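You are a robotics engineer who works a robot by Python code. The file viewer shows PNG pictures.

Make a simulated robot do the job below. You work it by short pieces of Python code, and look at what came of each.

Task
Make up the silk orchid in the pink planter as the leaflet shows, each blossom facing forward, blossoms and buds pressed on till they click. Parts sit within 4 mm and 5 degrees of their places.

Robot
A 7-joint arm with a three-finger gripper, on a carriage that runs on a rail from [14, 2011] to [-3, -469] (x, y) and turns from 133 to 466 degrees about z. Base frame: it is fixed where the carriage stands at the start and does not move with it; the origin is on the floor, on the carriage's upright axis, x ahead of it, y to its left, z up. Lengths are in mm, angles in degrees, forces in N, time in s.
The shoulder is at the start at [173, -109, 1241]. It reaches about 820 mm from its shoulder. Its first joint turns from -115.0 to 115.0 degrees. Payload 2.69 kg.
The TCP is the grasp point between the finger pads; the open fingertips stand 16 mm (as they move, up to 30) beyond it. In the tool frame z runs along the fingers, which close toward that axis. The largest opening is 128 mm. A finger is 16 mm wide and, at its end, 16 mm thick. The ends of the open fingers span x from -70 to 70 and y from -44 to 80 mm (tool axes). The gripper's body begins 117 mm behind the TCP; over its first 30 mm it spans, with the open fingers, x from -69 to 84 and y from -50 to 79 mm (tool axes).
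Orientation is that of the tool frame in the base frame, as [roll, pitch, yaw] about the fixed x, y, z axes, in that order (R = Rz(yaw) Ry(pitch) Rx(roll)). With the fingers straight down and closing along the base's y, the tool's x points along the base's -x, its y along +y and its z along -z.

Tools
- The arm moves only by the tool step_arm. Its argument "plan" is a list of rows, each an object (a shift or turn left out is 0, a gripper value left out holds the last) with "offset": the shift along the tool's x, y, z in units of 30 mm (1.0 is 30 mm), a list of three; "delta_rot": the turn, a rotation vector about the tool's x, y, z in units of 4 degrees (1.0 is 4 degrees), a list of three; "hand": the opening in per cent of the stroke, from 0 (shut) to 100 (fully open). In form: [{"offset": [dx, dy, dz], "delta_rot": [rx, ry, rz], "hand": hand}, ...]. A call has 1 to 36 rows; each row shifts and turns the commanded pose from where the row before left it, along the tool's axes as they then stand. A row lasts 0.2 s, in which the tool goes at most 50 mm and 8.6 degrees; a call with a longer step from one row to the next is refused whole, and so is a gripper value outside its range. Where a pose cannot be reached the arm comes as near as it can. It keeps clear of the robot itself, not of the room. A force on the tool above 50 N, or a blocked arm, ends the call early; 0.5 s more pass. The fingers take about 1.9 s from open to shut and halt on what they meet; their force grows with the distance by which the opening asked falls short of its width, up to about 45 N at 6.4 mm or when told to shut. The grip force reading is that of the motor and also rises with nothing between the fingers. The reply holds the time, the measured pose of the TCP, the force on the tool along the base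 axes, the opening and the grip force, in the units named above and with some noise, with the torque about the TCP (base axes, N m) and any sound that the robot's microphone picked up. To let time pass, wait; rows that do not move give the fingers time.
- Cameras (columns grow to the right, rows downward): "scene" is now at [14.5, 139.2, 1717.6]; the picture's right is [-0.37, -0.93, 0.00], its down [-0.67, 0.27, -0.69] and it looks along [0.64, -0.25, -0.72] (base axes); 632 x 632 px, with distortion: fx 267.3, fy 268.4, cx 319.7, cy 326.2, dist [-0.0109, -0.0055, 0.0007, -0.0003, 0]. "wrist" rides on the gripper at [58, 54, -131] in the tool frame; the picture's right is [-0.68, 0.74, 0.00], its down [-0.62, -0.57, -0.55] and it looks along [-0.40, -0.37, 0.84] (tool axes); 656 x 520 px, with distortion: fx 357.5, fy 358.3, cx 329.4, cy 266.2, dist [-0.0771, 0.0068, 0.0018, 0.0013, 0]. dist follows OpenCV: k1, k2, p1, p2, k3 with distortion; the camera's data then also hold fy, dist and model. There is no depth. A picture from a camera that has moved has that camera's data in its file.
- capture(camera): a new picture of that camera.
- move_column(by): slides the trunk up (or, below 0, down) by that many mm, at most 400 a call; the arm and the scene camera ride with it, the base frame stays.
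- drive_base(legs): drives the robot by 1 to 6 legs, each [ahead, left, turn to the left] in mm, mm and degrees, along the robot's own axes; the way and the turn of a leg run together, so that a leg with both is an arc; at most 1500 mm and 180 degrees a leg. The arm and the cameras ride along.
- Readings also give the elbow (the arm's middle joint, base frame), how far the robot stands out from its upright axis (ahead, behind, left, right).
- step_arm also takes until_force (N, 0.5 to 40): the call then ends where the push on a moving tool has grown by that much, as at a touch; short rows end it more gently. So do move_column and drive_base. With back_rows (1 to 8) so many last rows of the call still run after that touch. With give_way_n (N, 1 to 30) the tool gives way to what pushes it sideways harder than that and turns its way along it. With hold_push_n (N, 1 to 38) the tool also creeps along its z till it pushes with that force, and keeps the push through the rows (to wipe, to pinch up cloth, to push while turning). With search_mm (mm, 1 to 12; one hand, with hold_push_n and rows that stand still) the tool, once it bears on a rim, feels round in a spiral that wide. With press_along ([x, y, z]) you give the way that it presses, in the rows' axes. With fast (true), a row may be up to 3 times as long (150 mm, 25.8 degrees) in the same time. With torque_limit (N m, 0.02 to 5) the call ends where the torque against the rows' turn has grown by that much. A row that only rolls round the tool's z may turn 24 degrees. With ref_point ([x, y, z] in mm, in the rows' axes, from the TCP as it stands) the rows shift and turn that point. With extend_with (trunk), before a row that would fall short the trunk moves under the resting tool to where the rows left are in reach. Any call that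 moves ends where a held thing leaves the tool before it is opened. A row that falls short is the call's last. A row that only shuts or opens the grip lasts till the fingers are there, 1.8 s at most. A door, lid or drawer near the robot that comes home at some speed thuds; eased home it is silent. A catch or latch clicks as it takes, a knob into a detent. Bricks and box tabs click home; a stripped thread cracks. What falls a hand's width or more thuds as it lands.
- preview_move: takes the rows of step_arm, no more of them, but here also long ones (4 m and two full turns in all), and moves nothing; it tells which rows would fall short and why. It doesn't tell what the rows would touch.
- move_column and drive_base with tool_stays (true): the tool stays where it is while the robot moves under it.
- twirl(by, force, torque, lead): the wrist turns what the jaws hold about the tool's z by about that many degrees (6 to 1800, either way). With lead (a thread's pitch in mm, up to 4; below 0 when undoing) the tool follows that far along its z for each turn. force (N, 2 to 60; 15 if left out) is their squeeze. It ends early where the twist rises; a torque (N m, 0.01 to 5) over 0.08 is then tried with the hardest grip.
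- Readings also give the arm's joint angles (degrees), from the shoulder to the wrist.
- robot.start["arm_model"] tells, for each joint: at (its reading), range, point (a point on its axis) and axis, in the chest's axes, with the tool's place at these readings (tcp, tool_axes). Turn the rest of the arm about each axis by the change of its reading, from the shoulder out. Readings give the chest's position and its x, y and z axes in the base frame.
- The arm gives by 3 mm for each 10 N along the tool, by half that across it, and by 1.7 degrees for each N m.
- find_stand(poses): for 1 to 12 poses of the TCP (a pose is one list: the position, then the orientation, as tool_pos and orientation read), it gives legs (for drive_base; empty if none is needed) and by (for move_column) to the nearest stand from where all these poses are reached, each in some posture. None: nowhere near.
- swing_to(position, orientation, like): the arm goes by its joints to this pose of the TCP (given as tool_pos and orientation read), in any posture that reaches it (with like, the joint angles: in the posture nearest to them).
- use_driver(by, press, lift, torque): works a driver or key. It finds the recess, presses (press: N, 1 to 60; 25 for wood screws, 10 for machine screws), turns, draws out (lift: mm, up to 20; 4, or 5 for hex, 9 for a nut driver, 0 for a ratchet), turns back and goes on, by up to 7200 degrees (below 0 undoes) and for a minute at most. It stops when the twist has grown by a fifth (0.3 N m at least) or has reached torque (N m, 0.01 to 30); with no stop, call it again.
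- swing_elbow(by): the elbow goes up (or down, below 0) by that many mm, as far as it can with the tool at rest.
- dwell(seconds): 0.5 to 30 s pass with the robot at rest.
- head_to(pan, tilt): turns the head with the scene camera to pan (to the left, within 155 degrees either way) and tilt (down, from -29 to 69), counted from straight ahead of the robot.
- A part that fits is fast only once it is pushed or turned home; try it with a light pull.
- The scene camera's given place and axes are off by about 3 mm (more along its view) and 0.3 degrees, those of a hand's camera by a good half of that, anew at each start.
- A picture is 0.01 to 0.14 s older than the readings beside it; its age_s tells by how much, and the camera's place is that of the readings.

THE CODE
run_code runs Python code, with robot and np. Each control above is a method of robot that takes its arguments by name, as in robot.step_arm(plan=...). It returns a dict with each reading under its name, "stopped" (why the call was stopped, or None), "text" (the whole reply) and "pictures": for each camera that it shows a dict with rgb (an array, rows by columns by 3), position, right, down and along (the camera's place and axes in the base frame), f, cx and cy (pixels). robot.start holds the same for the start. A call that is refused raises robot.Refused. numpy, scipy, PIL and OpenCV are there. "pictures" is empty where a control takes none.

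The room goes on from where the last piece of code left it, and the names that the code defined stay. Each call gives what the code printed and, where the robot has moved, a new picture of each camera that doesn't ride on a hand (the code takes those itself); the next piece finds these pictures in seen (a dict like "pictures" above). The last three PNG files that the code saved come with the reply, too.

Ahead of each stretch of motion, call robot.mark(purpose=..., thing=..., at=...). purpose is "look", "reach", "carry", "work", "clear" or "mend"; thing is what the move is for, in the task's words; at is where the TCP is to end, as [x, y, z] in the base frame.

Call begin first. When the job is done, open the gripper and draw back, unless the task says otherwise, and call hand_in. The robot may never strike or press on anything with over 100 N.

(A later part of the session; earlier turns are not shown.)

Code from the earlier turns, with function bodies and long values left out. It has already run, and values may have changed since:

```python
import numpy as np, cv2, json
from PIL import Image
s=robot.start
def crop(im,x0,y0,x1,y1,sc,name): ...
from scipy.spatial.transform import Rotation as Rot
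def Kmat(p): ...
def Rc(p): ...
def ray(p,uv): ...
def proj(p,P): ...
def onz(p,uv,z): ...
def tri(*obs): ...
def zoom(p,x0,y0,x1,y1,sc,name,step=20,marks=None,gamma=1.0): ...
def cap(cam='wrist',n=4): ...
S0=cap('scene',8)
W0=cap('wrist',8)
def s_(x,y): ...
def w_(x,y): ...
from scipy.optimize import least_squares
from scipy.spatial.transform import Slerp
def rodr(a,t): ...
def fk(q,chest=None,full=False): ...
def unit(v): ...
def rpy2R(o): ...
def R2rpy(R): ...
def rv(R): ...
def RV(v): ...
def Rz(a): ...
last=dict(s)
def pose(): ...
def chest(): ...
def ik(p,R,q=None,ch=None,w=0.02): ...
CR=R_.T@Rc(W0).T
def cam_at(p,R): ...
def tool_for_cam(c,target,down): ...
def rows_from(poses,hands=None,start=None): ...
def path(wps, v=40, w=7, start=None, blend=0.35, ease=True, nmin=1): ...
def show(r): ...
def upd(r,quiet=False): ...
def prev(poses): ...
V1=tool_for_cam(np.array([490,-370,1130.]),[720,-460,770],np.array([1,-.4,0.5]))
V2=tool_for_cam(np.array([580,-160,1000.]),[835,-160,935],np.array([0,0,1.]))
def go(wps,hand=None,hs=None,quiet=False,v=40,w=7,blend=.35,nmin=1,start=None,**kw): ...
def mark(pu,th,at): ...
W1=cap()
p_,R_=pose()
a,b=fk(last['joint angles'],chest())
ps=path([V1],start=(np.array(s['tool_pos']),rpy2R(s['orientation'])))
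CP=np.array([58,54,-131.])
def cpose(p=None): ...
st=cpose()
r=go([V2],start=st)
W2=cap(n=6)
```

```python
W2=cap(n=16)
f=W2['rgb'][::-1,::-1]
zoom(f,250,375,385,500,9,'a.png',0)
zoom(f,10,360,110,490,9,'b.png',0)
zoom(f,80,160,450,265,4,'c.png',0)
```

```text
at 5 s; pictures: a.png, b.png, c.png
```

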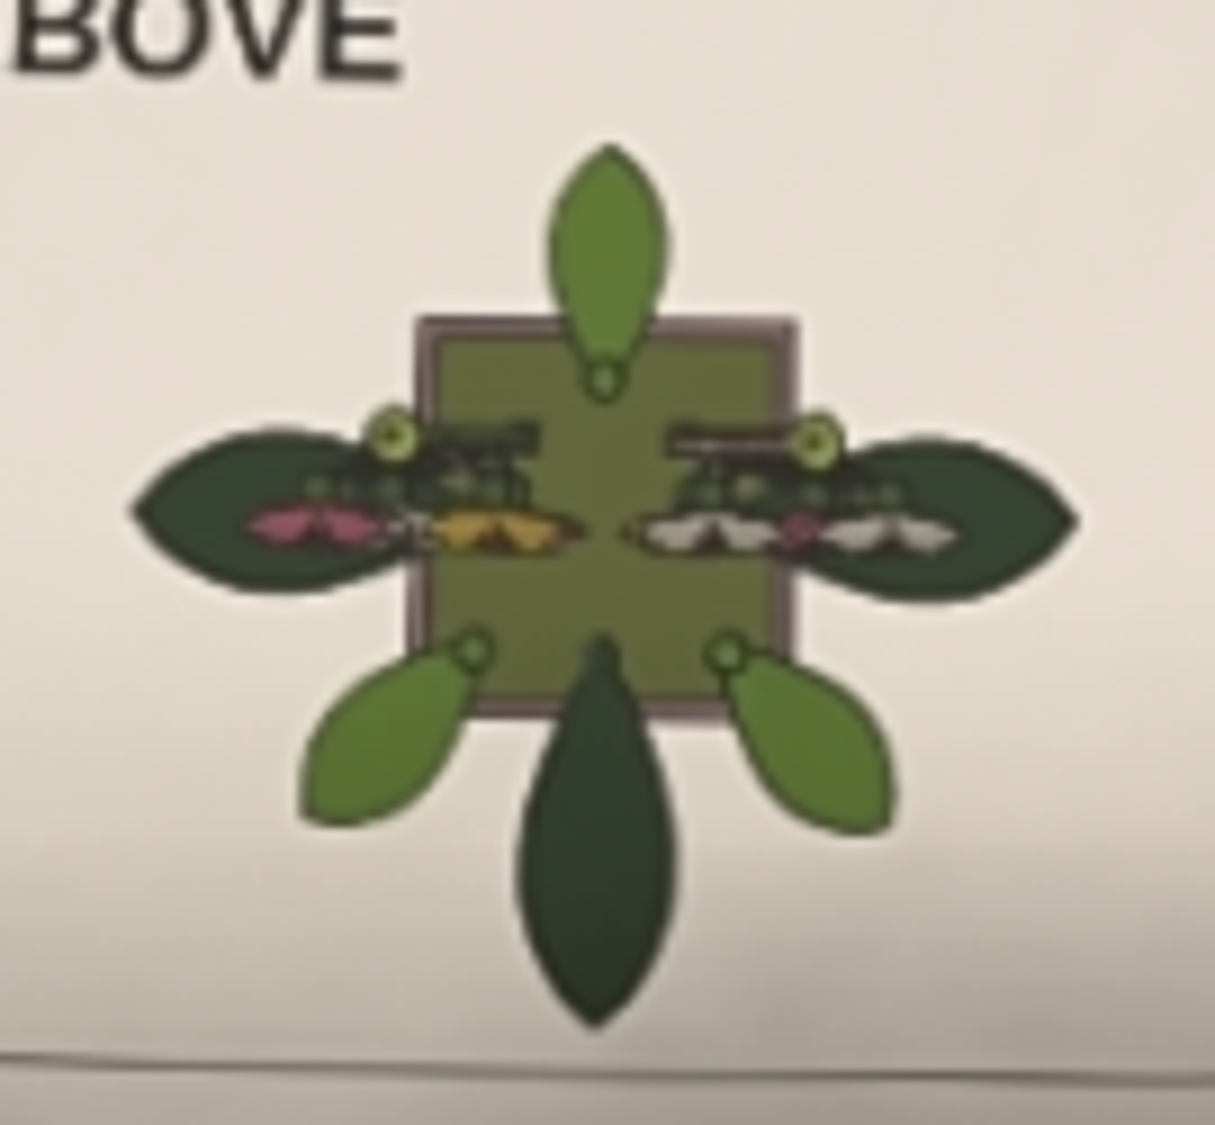

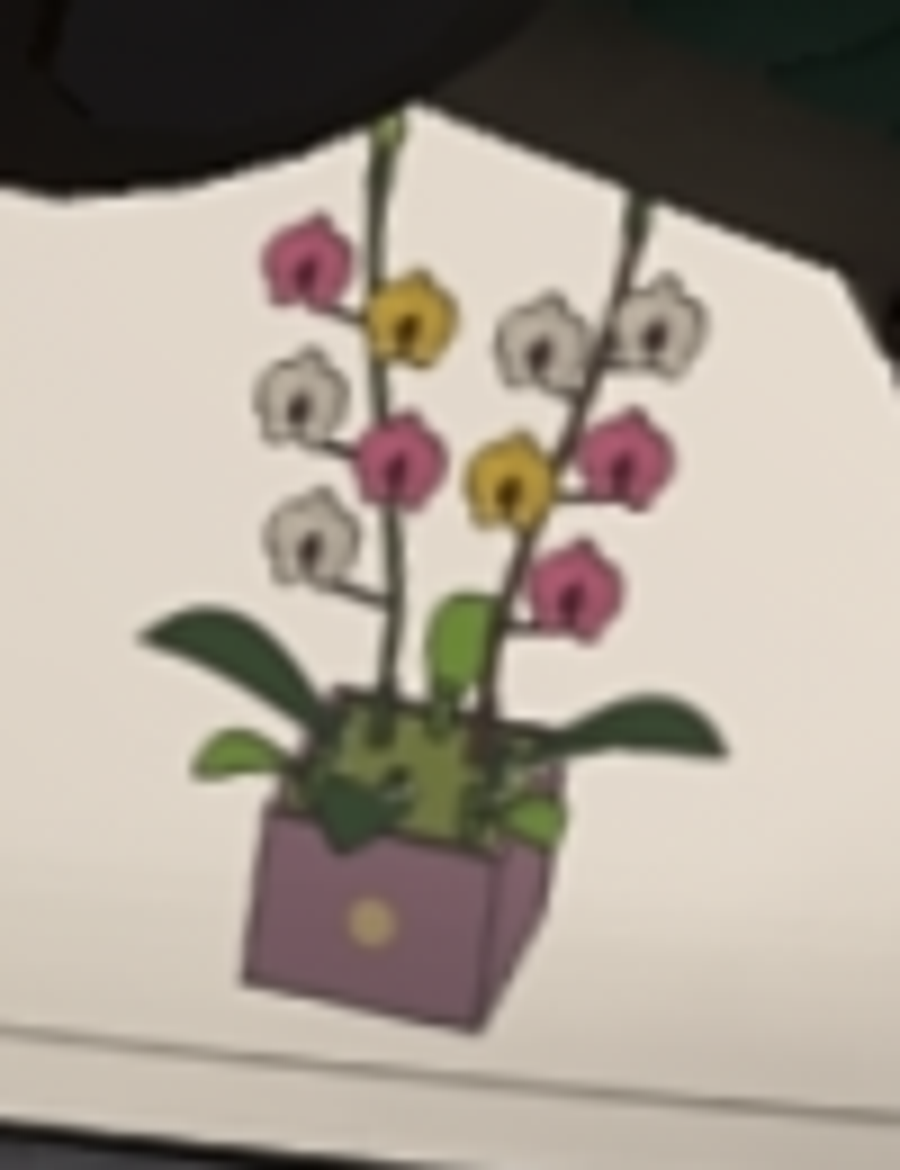

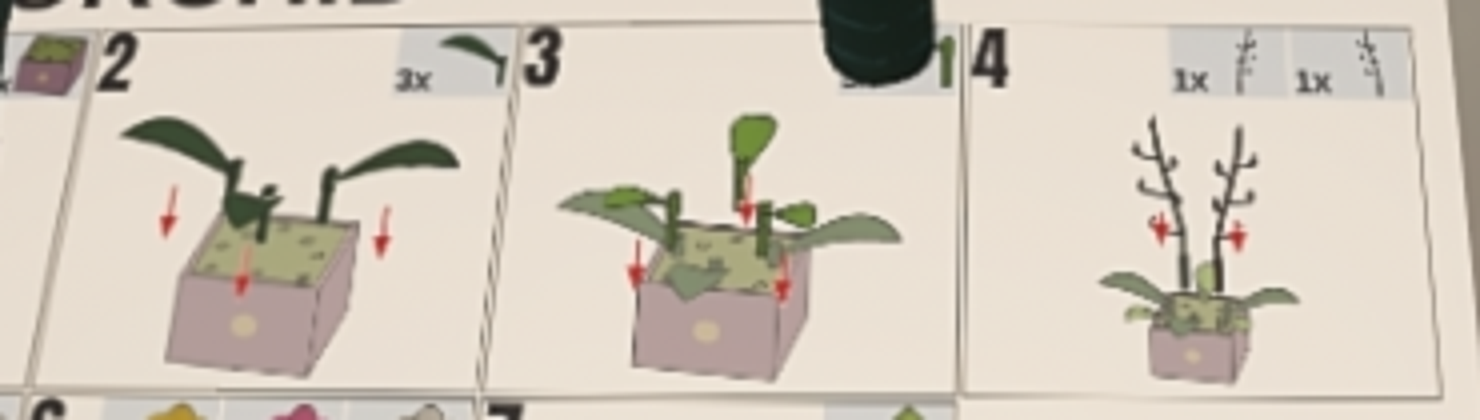

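```python
V3=tool_for_cam(np.array([610,30,980.]),[835,30,890],np.array([0,0,1.]))
print(V3[0],V3[1][:,2])
def tips(p,R,gap=128):
    r=gap/2+8; return np.array([p+R@np.array([r*np.cos(np.radians(a)),r*np.sin(np.radians(a)),16]) for a in(90,210,330)])
print(tips(*V3))
def f2(x,y): return (W2,(655-(x/2-.5),519-(y/2-.5)))
print('leaflet TR',tri(f2(878,275),s_(595,57)),'BR',tri(f2(932,1012),s_(660,435)))
```

```text
[750.03  29.66 918.08] [ 0.57  0.   -0.82]
[[719.21  82.65 877.06]
 [816.76  45.42 945.26]
 [741.62 -39.04 892.61]]
leaflet TR (array([ 937.35, -270.3 , 1028.25]), array([0.7, 0.7])) BR (array([1547.06, -669.98, -178.16]), array([4.98, 4.98]))
at 5 s; pictures: none, as the robot has not moved
```

```python
V3=(V2[0]+np.array([25,175,5.]),V2[1]); print(tips(*V3))
mark('look','the leaflet',V3[0])
st=cpose()
r=go([V3],start=st)
W3=cap(n=16); print(cpose(W3)[0]-V3[0],rv(cpose(W3)[1]@V3[1].T))
f=W3['rgb'][::-1,::-1]
zoom(f,0,0,656,520,2,'a.png',0)
zoom(f,180,230,440,400,5,'b.png',0)
```

```text
[[728.22  65.65 916.27]
 [816.03  28.42 996.62]
 [748.41 -56.04 934.61]]
t 7.5 pos [753.8, 13.2, 956.6] ori [-148.6, 29.7, -129.2] F [0.3, 0.6, -0.5] T [0.01, -0.01, -0.06] gap 127.9 gf 0.1 
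 q [67.3, -86.9, 73.5, 62.7, 108.0, -15.5, -128.0] chest [-0.5, 0.7, 1260.8]  
  >> joints allow a turn about the tool's z of: [340.0, -130.0]
 err [ 0.38  0.54 -4.36] [ 0.11  0.33 -0.33]
[-0.95 -0.22 -3.04] [ 0.18  0.18 -0.22]
at 7 s; pictures: scene, a.png, b.png
```

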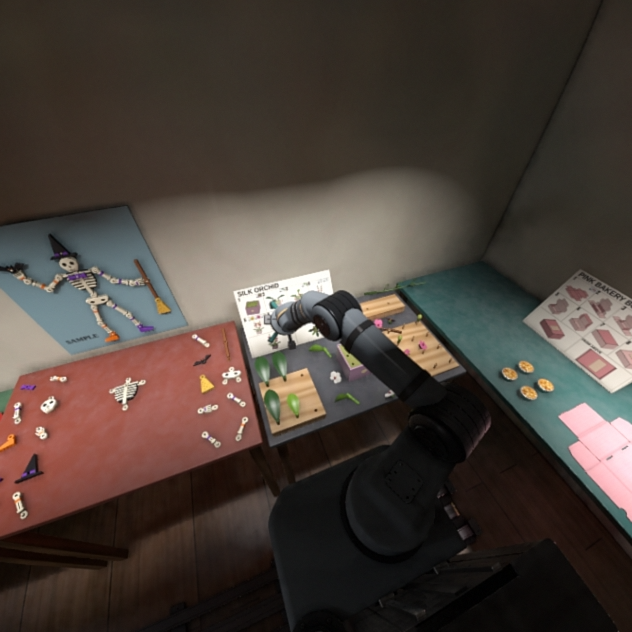

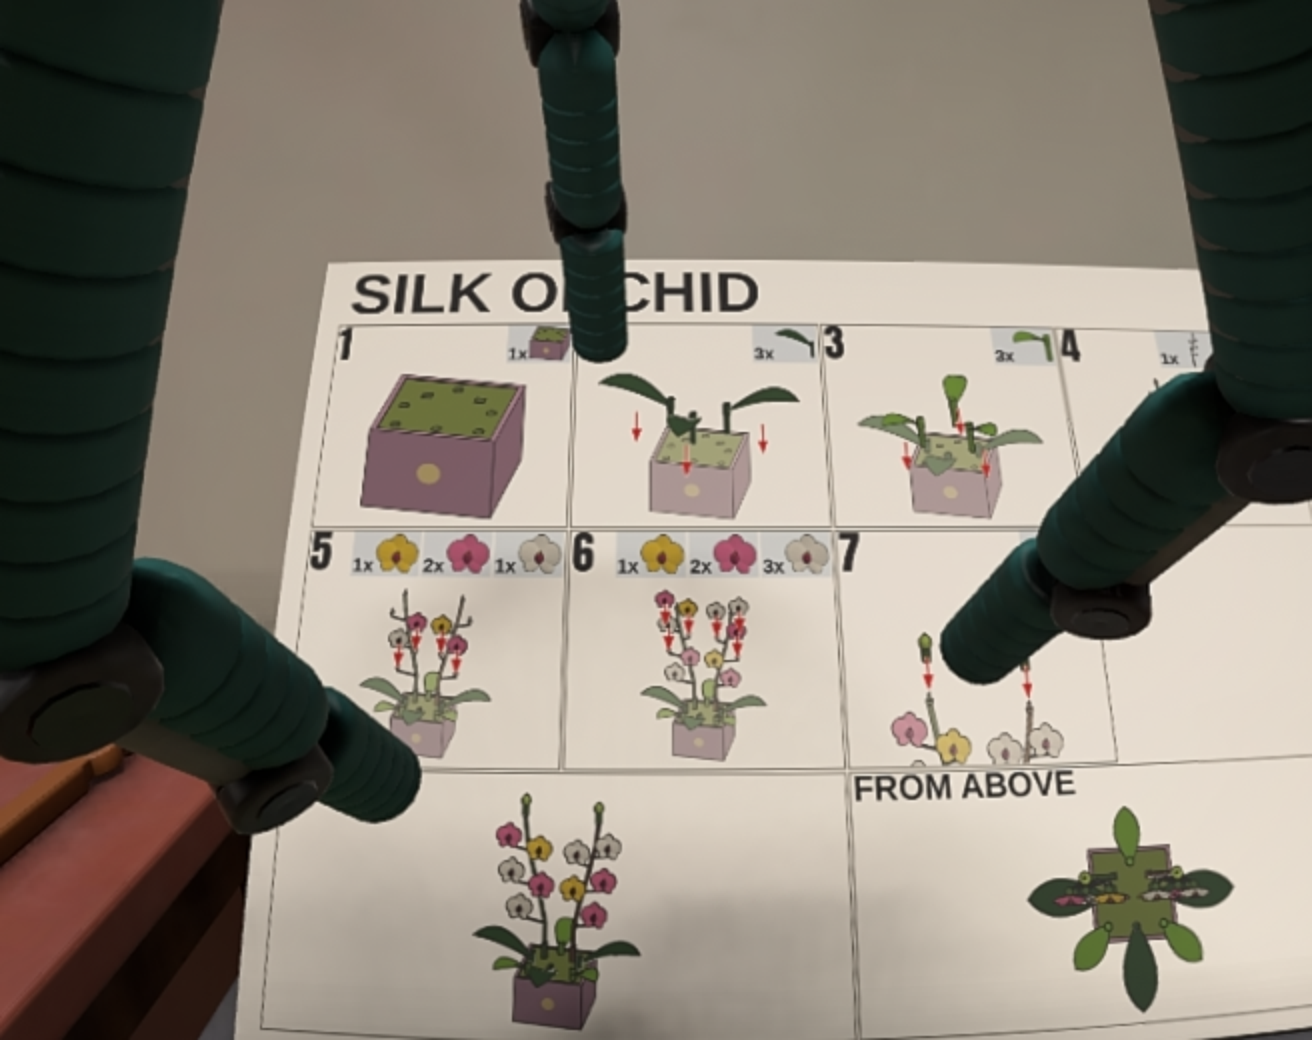

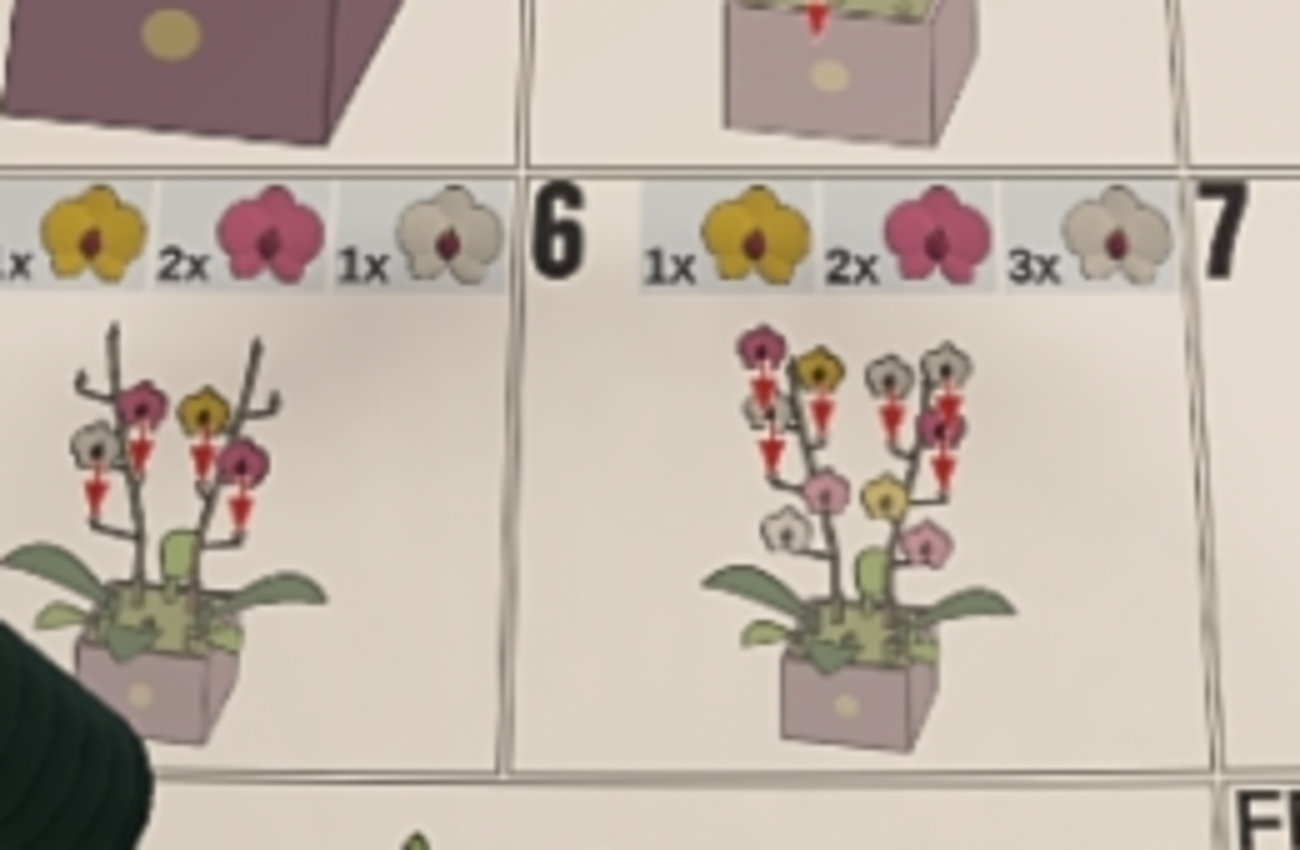

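```python
def w1(x,y): return (W1,(x/2-.5,y/2-.5))
print('green foot',tri(w_(823,1079),f2(1176,707)),tri(w_(823,1079),f2(1176,707),s_(806,206)))
print('green collar',tri(w_(742,1110),w1(645,806),f2(1293,705)))
print('green tip',tri(w1(300,877),s_(1175,137)))
print('block h1',tri(w_(842,951),w1(750,693),f2(1273,797)))
print('block c1',tri(w_(978,937),w1(868,714),f2(1075,743)))
print('block c4',tri(w_(916,840),w1(835,608),f2(1208,884)))
print('block c4 bottom',tri(w_(888,804),w1(826,572),f2(1188,958)))
print('hole F',tri(w_(989,353),w1(1035,55)),'FL',tri(w_(1092,284),w1(1163,16)),'L',tri(w_(1134,370),w1(1175,148)))
print('brown foot',tri(w_(550,828),w1(502,497)))
print('brown pin3 tip',tri(w1(1015,497),f2(910,998)))
for k,xy in {'wall1':(930,722),'wall2':(1170,722)}.items(): print(k,onz(*f2(*xy),762))
zoom(W1,130,370,380,470,5,'a.png',10)
zoom(W1,230,200,530,330,4.4,'b.png',10)
zoom(W2['rgb'][::-1,::-1],440,330,656,520,6,'c.png',0)
```

```text
green foot (array([ 990.11, -513.91,  761.68]), array([0.63, 0.63])) (array([ 995.87, -515.71,  760.55]), array([2.32, 3.22, 4.66]))
green collar (array([ 957.33, -568.64,  778.54]), array([0.4 , 0.79, 0.44]))
green tip (array([ 894.48, -837.47,  823.78]), array([6.05, 6.05]))
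block h1 (array([ 839.47, -445.31,  801.61]), array([0.25, 0.47, 0.57]))
block c1 (array([ 889.76, -377.01,  801.48]), array([0.46, 0.57, 0.2 ]))
block c4 (array([ 790.77, -375.72,  801.24]), array([0.97, 0.51, 0.61]))
block c4 bottom (array([ 788.97, -374.57,  767.4 ]), array([0.66, 0.71, 1.34]))
hole F (array([ 536.88, -251.74,  848.76]), array([0.39, 0.39])) FL (array([ 539.15, -207.88,  849.03]), array([0.52, 0.52])) L (array([ 583.57, -206.07,  848.79]), array([0.17, 0.17]))
brown foot (array([ 658.37, -532.51,  778.54]), array([0.49, 0.49]))
brown pin3 tip (array([ 774.23, -255.64,  771.44]), array([0.34, 0.34]))
wall1 [ 978.37 -338.18  762.  ]
wall2 [ 970.09 -495.42  762.  ]
at 7 s; pictures: a.png, b.png, c.png
```

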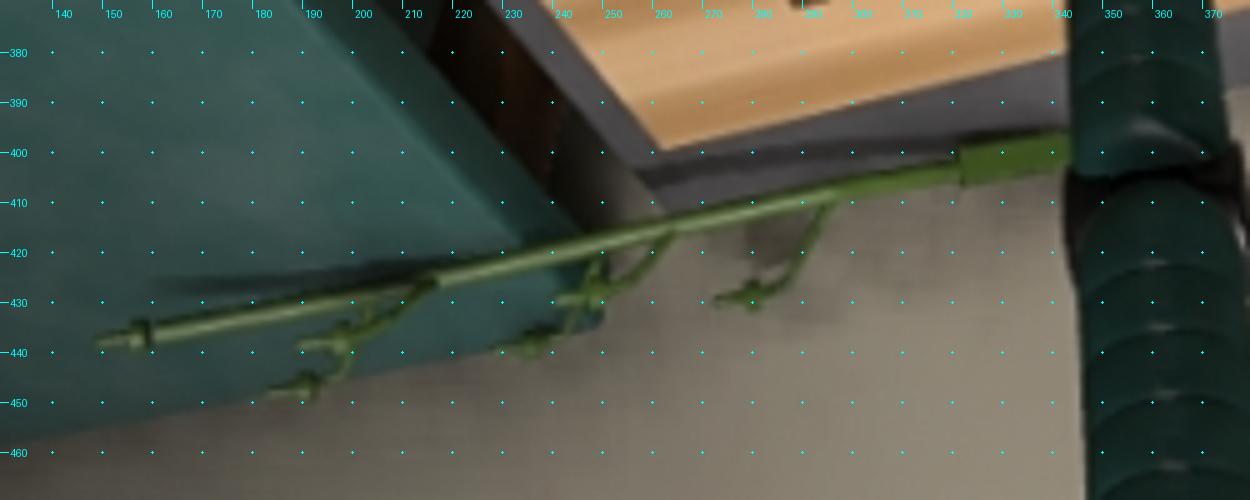

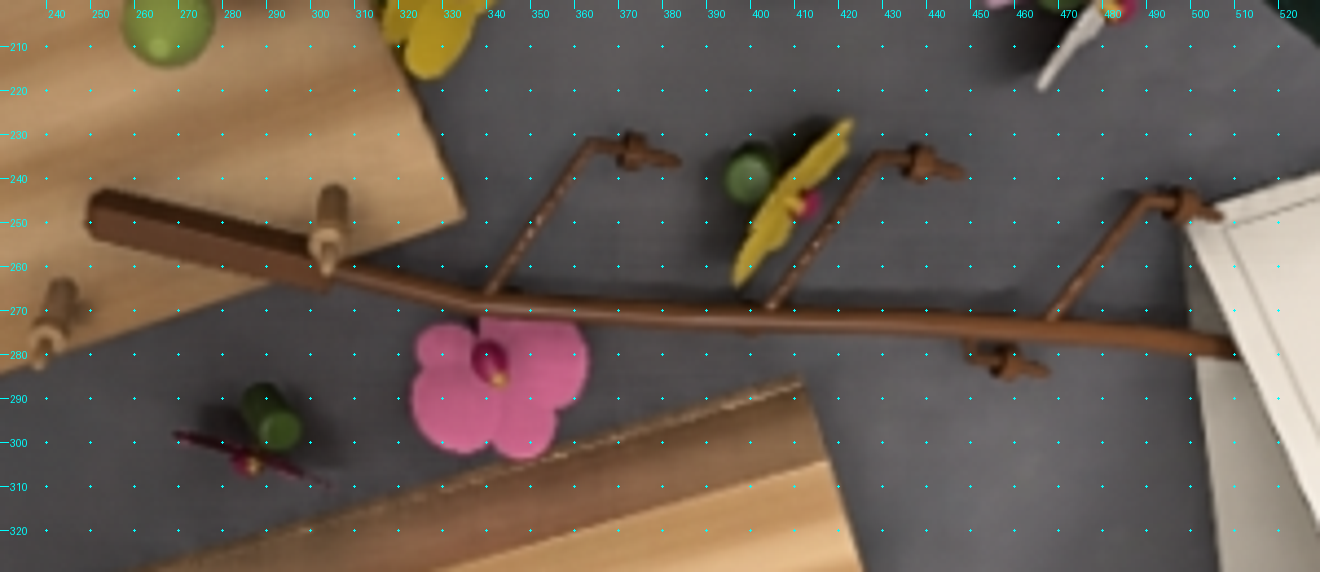

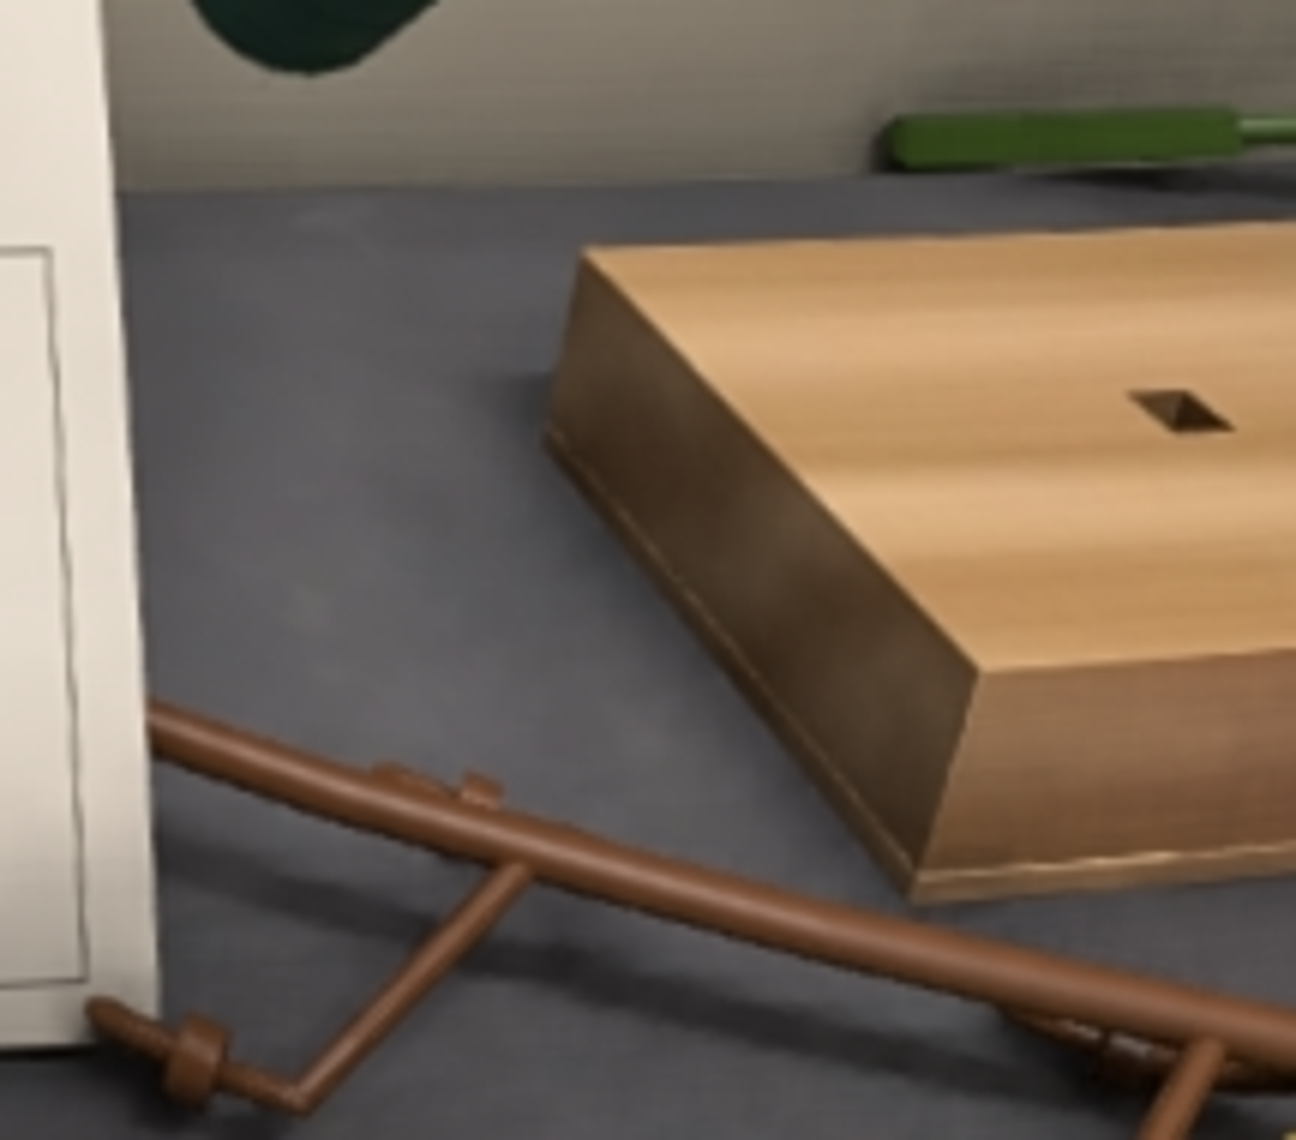

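```python
TC=cam_at(np.zeros(3),np.eye(3))
def fing(uv,ang):
    o,d=ray(TC,uv); e=np.array([np.cos(np.radians(ang)),np.sin(np.radians(ang)),0]); n=np.array([-e[1],e[0],0])
    X=o-d*(o@n)/(d@n); return X@e,X[2]
def g2(x,y): return (655-(x/2-.5),519-(y/2-.5))
for k,xy in {'tipc':(982,645),'distal base':(1062,568),'j1':(1097,590),'mid a':(1085,540),'mid b':(1215,420),'j2':(1290,455),'prox':(1240,100)}.items(): print('330',k,np.round(fing(g2(*xy),330),1))
for k,xy in {'tipc':(377,778),'distal base':(320,725),'j1':(272,780),'mid a':(270,715),'mid b':(150,625),'j2':(75,680),'prox':(60,100)}.items(): print('90',k,np.round(fing(g2(*xy),90),1))
P=[[r*np.cos(np.radians(a)),r*np.sin(np.radians(a)),z] for a in(90,210,330) for r,z in((72,8),(72,-16),(72,16))]
zoom(W3,0,0,656,520,2,'a.png',20,marks=proj(TC,P))
S1=cap('scene',8)
zoom(S1,245,335,410,445,8,'b.png',10)
```

```text
330 tipc [73.7 10.4]
330 distal base [ 74.2 -24.3]
330 j1 [ 82.3 -20.5]
330 mid a [ 73.6 -33.6]
330 mid b [ 75.3 -64.4]
330 j2 [ 87.1 -61.8]
330 prox [  55.1 -101.6]
90 tipc [72.6 10.5]
90 distal base [ 71.  -21.1]
90 j1 [ 82.1 -16. ]
90 mid a [ 73.9 -32.6]
90 mid b [ 73.4 -62.7]
90 j2 [ 82.4 -62. ]
90 prox [  51.5 -110. ]
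at 7 s; pictures: a.png, b.png
```

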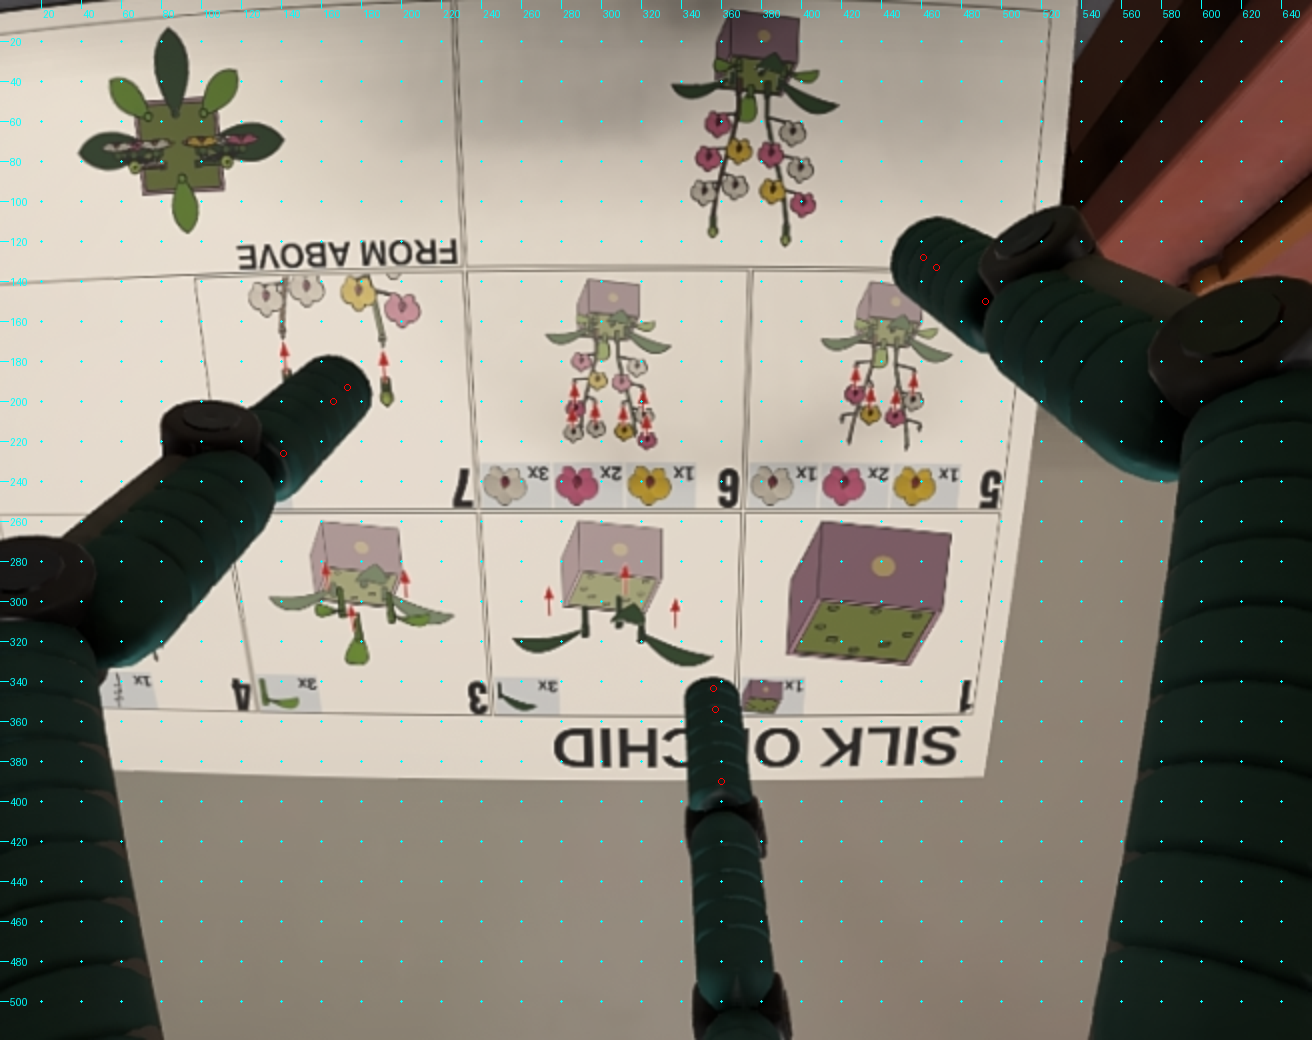

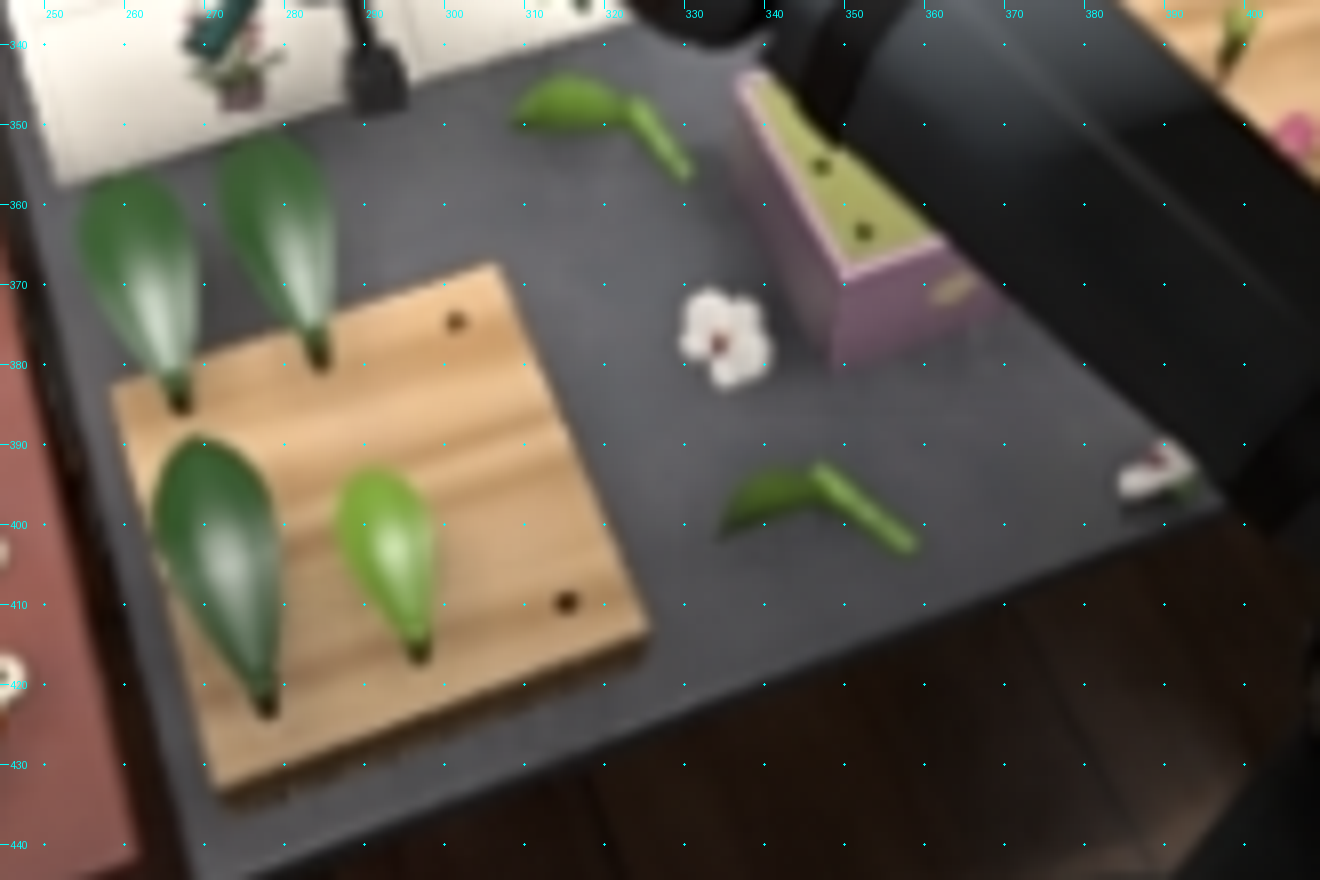

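```python
known=[((798,607),(536.9,-251.7,848.8)),((738,624),(539.2,-207.9,849)),((706,574),(583.6,-206.1,848.8)),((825,293),(839.5,-445.3,801.6)),((724,274),(889.8,-377,801.5)),((775,348),(790.8,-375.7,801.2)),((1029,434),(658.4,-532.5,778.5))]
def corr(p,x):
    d=dict(p); M=Rc(p); Mn=RV(x[:3])@M; d.update(right=Mn[0],down=Mn[1],along=Mn[2],position=np.array(p['position'])+M.T@x[3:6]); return d
def f(x):
    c=corr(S0,x); return np.r_[np.concatenate([proj(c,P)-np.array(s_(*xy)[1]) for xy,P in known])/.3,x[:3]/.3,x[3:]/3]
r_=least_squares(f,np.zeros(6)); SC=r_.x; print(SC,r_.fun*.3)
S0c=corr(S0,SC)
def sc_(x,y): return (S0c,s_(x,y)[1])
for k,xy,z in [('hole a',(432,691),800),('hole b',(515,902),800),('big1',(226,755),800),('big2',(331,722),800),('big3',(291,984),800),('small',(406,943),800),('FL',(252,1043),800),('FR',(575,918),800),('BR',(463,648),800),('BL',(173,742),800),('table FL',(243,1120),766),('lfl BL',(135,590),766),('lfl BR',(660,435),766)]:
    print(k,onz(*sc_(*xy),z),onz(*sc_(*xy),z-15))
for k,xy in {'FR':(856,585),'R':(828,535),'Rsq':(786,515),'B':(738,505),'Lsq':(713,539)}.items(): print(k,onz(*sc_(*xy),849))
for k,xy in {'FL':(724,657),'FR':(899,597),'BR':(806,463),'BL':(640,514)}.items(): print('planter',k,onz(*sc_(*xy),851))
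```

```text
[ 0.42 -0.17 -0.2  -1.53 -0.58  2.2 ] [-0.1  -0.28 -0.23 -0.19 -0.23 -0.11 -0.05 -0.1   0.07  0.2   0.45  0.9   0.13 -0.32  0.42 -0.17 -0.2  -0.15 -0.06  0.22]
hole a [595.34 -13.27 800.  ] [604.81 -15.78 785.  ]
hole b [435.2  -10.72 800.  ] [442.05 -13.19 785.  ]
big1 [599.28 126.95 800.  ] [608.81 126.74 785.  ]
big2 [597.59  56.47 800.  ] [607.09  55.11 785.  ]
big3 [436.66 129.35 800.  ] [443.53 129.18 785.  ]
small [435.3  58.9 800. ] [442.14  57.57 785.  ]
FL [411.66 159.46 800.  ] [418.12 159.78 785.  ]
FR [412.21 -40.56 800.  ] [418.69 -43.52 785.  ]
BR [619.95 -44.3  800.  ] [629.82 -47.32 785.  ]
BL [621.59 156.76 800.  ] [631.49 157.03 785.  ]
table FL [385.39 176.4  766.  ] [391.2  176.97 751.  ]
lfl BL [779.45 154.44 766.  ] [791.49 154.67 751.  ]
lfl BR [ 774.23 -265.91  766.  ] [ 786.18 -272.32  751.  ]
FR [ 536.87 -295.92  849.  ]
R [ 581.29 -299.11  849.  ]
Rsq [ 607.73 -280.55  849.  ]
B [ 628.21 -253.6   849.  ]
Lsq [ 607.68 -224.14  849.  ]
planter FL [ 517.22 -187.6   851.  ]
planter FR [ 516.37 -316.56  851.  ]
planter BR [ 643.3  -315.16  851.  ]
planter BL [ 644.96 -185.94  851.  ]
at 7 s; pictures: none, as the robot has not moved
```

```python
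RS=rpy2R([180,0,180])
def Rdown(psi): return Rz(psi-137)@RS     # psi: azimuth of the camera as seen from the TCP (tool angle 43)
tgt=(np.array([598,56,925.]),Rdown(227))
print(ik(*tgt))
wp=[(np.array([680,35,960.]),Slerp([0,1],Rot.from_matrix([cpose()[1],tgt[1]]))(.55).as_matrix()),tgt]
prev(path(wp))
mark('reach','a big leaf',[598,56,850])
r=go(wp,hand=45,start=cpose())
A1=cap(); print(cpose(A1)[0])
zoom(A1,0,0,656,520,2,'a.png',20)
```

```text
(array([ 42.08, -62.89,  63.35,  75.83, -12.4 ,  47.51, -81.6 ]), np.float64(0.043492440239943544))
preview: every row is in reach
t 11.1 pos [597.7, 57.0, 926.8] ori [179.9, -0.1, -90.3] F [-0.3, -0.8, 0.4] T [0.01, 0.01, 0.02] gap 57.6 gf 0.0 
 q [-10.2, 5.6, 53.5, 100.7, -7.8, 29.9, -92.6] chest [-0.9, -2.0, 1259.3]  
  >> joints allow a turn about the tool's z of: [280.0, -80.0]
 err [-0.3  1.   1.8] [-0.1  0.1 -0.3]
[597.12  57.93 926.71]
at 11 s; pictures: scene, a.png
```

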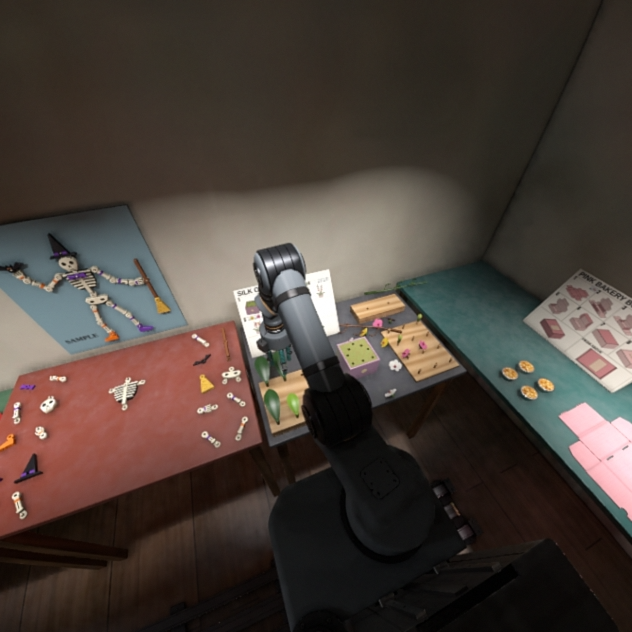

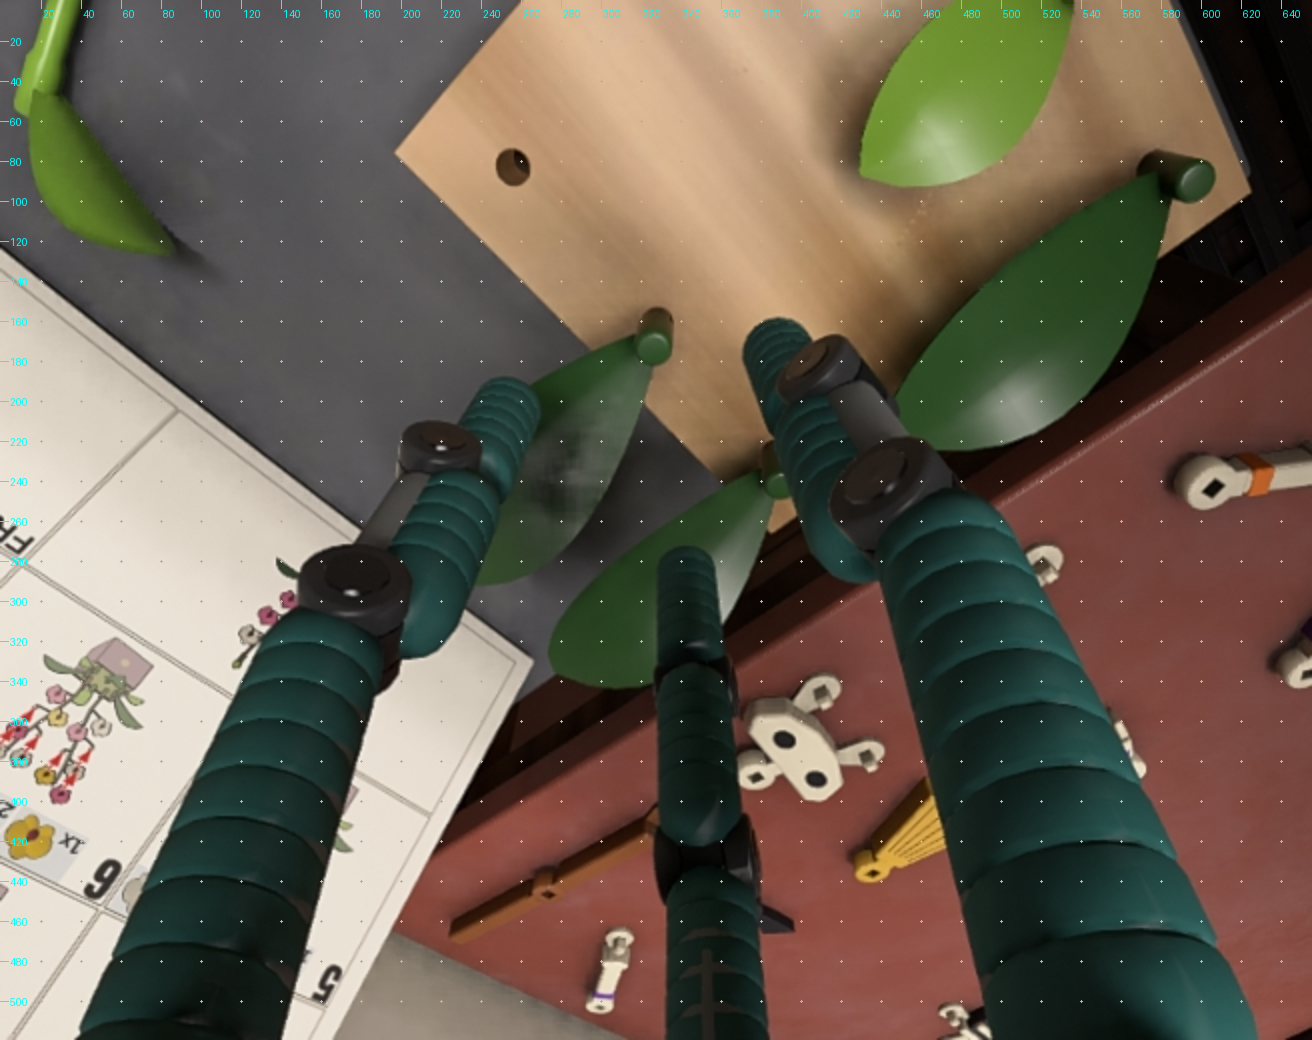

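```python
def a1(x,y): return (A1,(x/2-.5,y/2-.5))
print('hole a',tri(a1(513,167),sc_(432,691)))
print('board BR',tri(a1(395,152),sc_(463,648)))
print('board BL',tri(a1(772,534),sc_(173,742)))
print('leaf5 tip',tri(a1(175,254),sc_(473,541)))
print('small tip',tri(a1(861,177),sc_(372,800)))
print('big1 tip',tri(a1(552,668),sc_(180,580)))
for z in (795,798,801): print(z,onz(*a1(657,323),z),onz(*a1(513,167),z),onz(*a1(1155,168),z))
for z in (825,830,835,840,845): print(z,onz(*a1(654,346),z),onz(*a1(1194,182),z),onz(*a1(779,483),z))
def g1(x,y): return (x/2-.5,y/2-.5)
for k,xy in {'tipc':(508,408),'distal base':(470,475),'mid b':(425,610),'prox':(175,1000)}.items(): print('330',k,np.round(fing(g1(*xy),330),1))
for k,xy in {'tipc':(778,350),'mid b':(850,540),'prox':(1115,1000)}.items(): print('90',k,np.round(fing(g1(*xy),90),1))
zoom(A1,280,130,410,260,8,'a.png',10)
zoom(A1,0,0,130,140,7,'b.png',10)
zoom(A1,540,50,640,130,9,'c.png',10)
```

```text
hole a (array([595.68, -14.19, 799.17]), array([0.8, 0.8]))
board BR (array([620.01, -44.76, 799.92]), array([0.44, 0.44]))
board BL (array([621.86, 156.81, 799.76]), array([0.1, 0.1]))
leaf5 tip (array([705.02, -82.72, 798.64]), array([0.27, 0.27]))
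small tip (array([515.54,  54.37, 833.57]), array([2.6, 2.6]))
big1 tip (array([717.61, 123.15, 839.72]), array([0.33, 0.33]))
795 [597.22  57.04 795.  ] [596.32 -15.21 795.  ] [432.2  131.08 795.  ]
798 [596.61  56.39 798.  ] [595.72 -15.03 798.  ] [433.47 129.58 798.  ]
801 [595.99  55.74 801.  ] [595.11 -14.86 801.  ] [434.73 128.09 801.  ]
825 [597.1   55.58 825.  ] [436.72 128.13 825.  ] [598.4  125.38 825.  ]
830 [595.95  54.39 830.  ] [439.01 125.39 830.  ] [597.22 122.69 830.  ]
835 [594.79  53.2  835.  ] [441.3  122.64 835.  ] [596.04 120.   835.  ]
840 [593.64  52.01 840.  ] [443.59 119.89 840.  ] [594.86 117.31 840.  ]
845 [592.49  50.81 845.  ] [445.88 117.14 845.  ] [593.68 114.62 845.  ]
330 tipc [37.7 27.4]
330 distal base [39.2 -6.7]
330 mid b [ 36.8 -47.8]
330 prox [  44.2 -104.6]
90 tipc [37.2 28.1]
90 mid b [ 36.3 -49.1]
90 prox [  42.1 -110.4]
at 11 s; pictures: a.png, b.png, c.png
```

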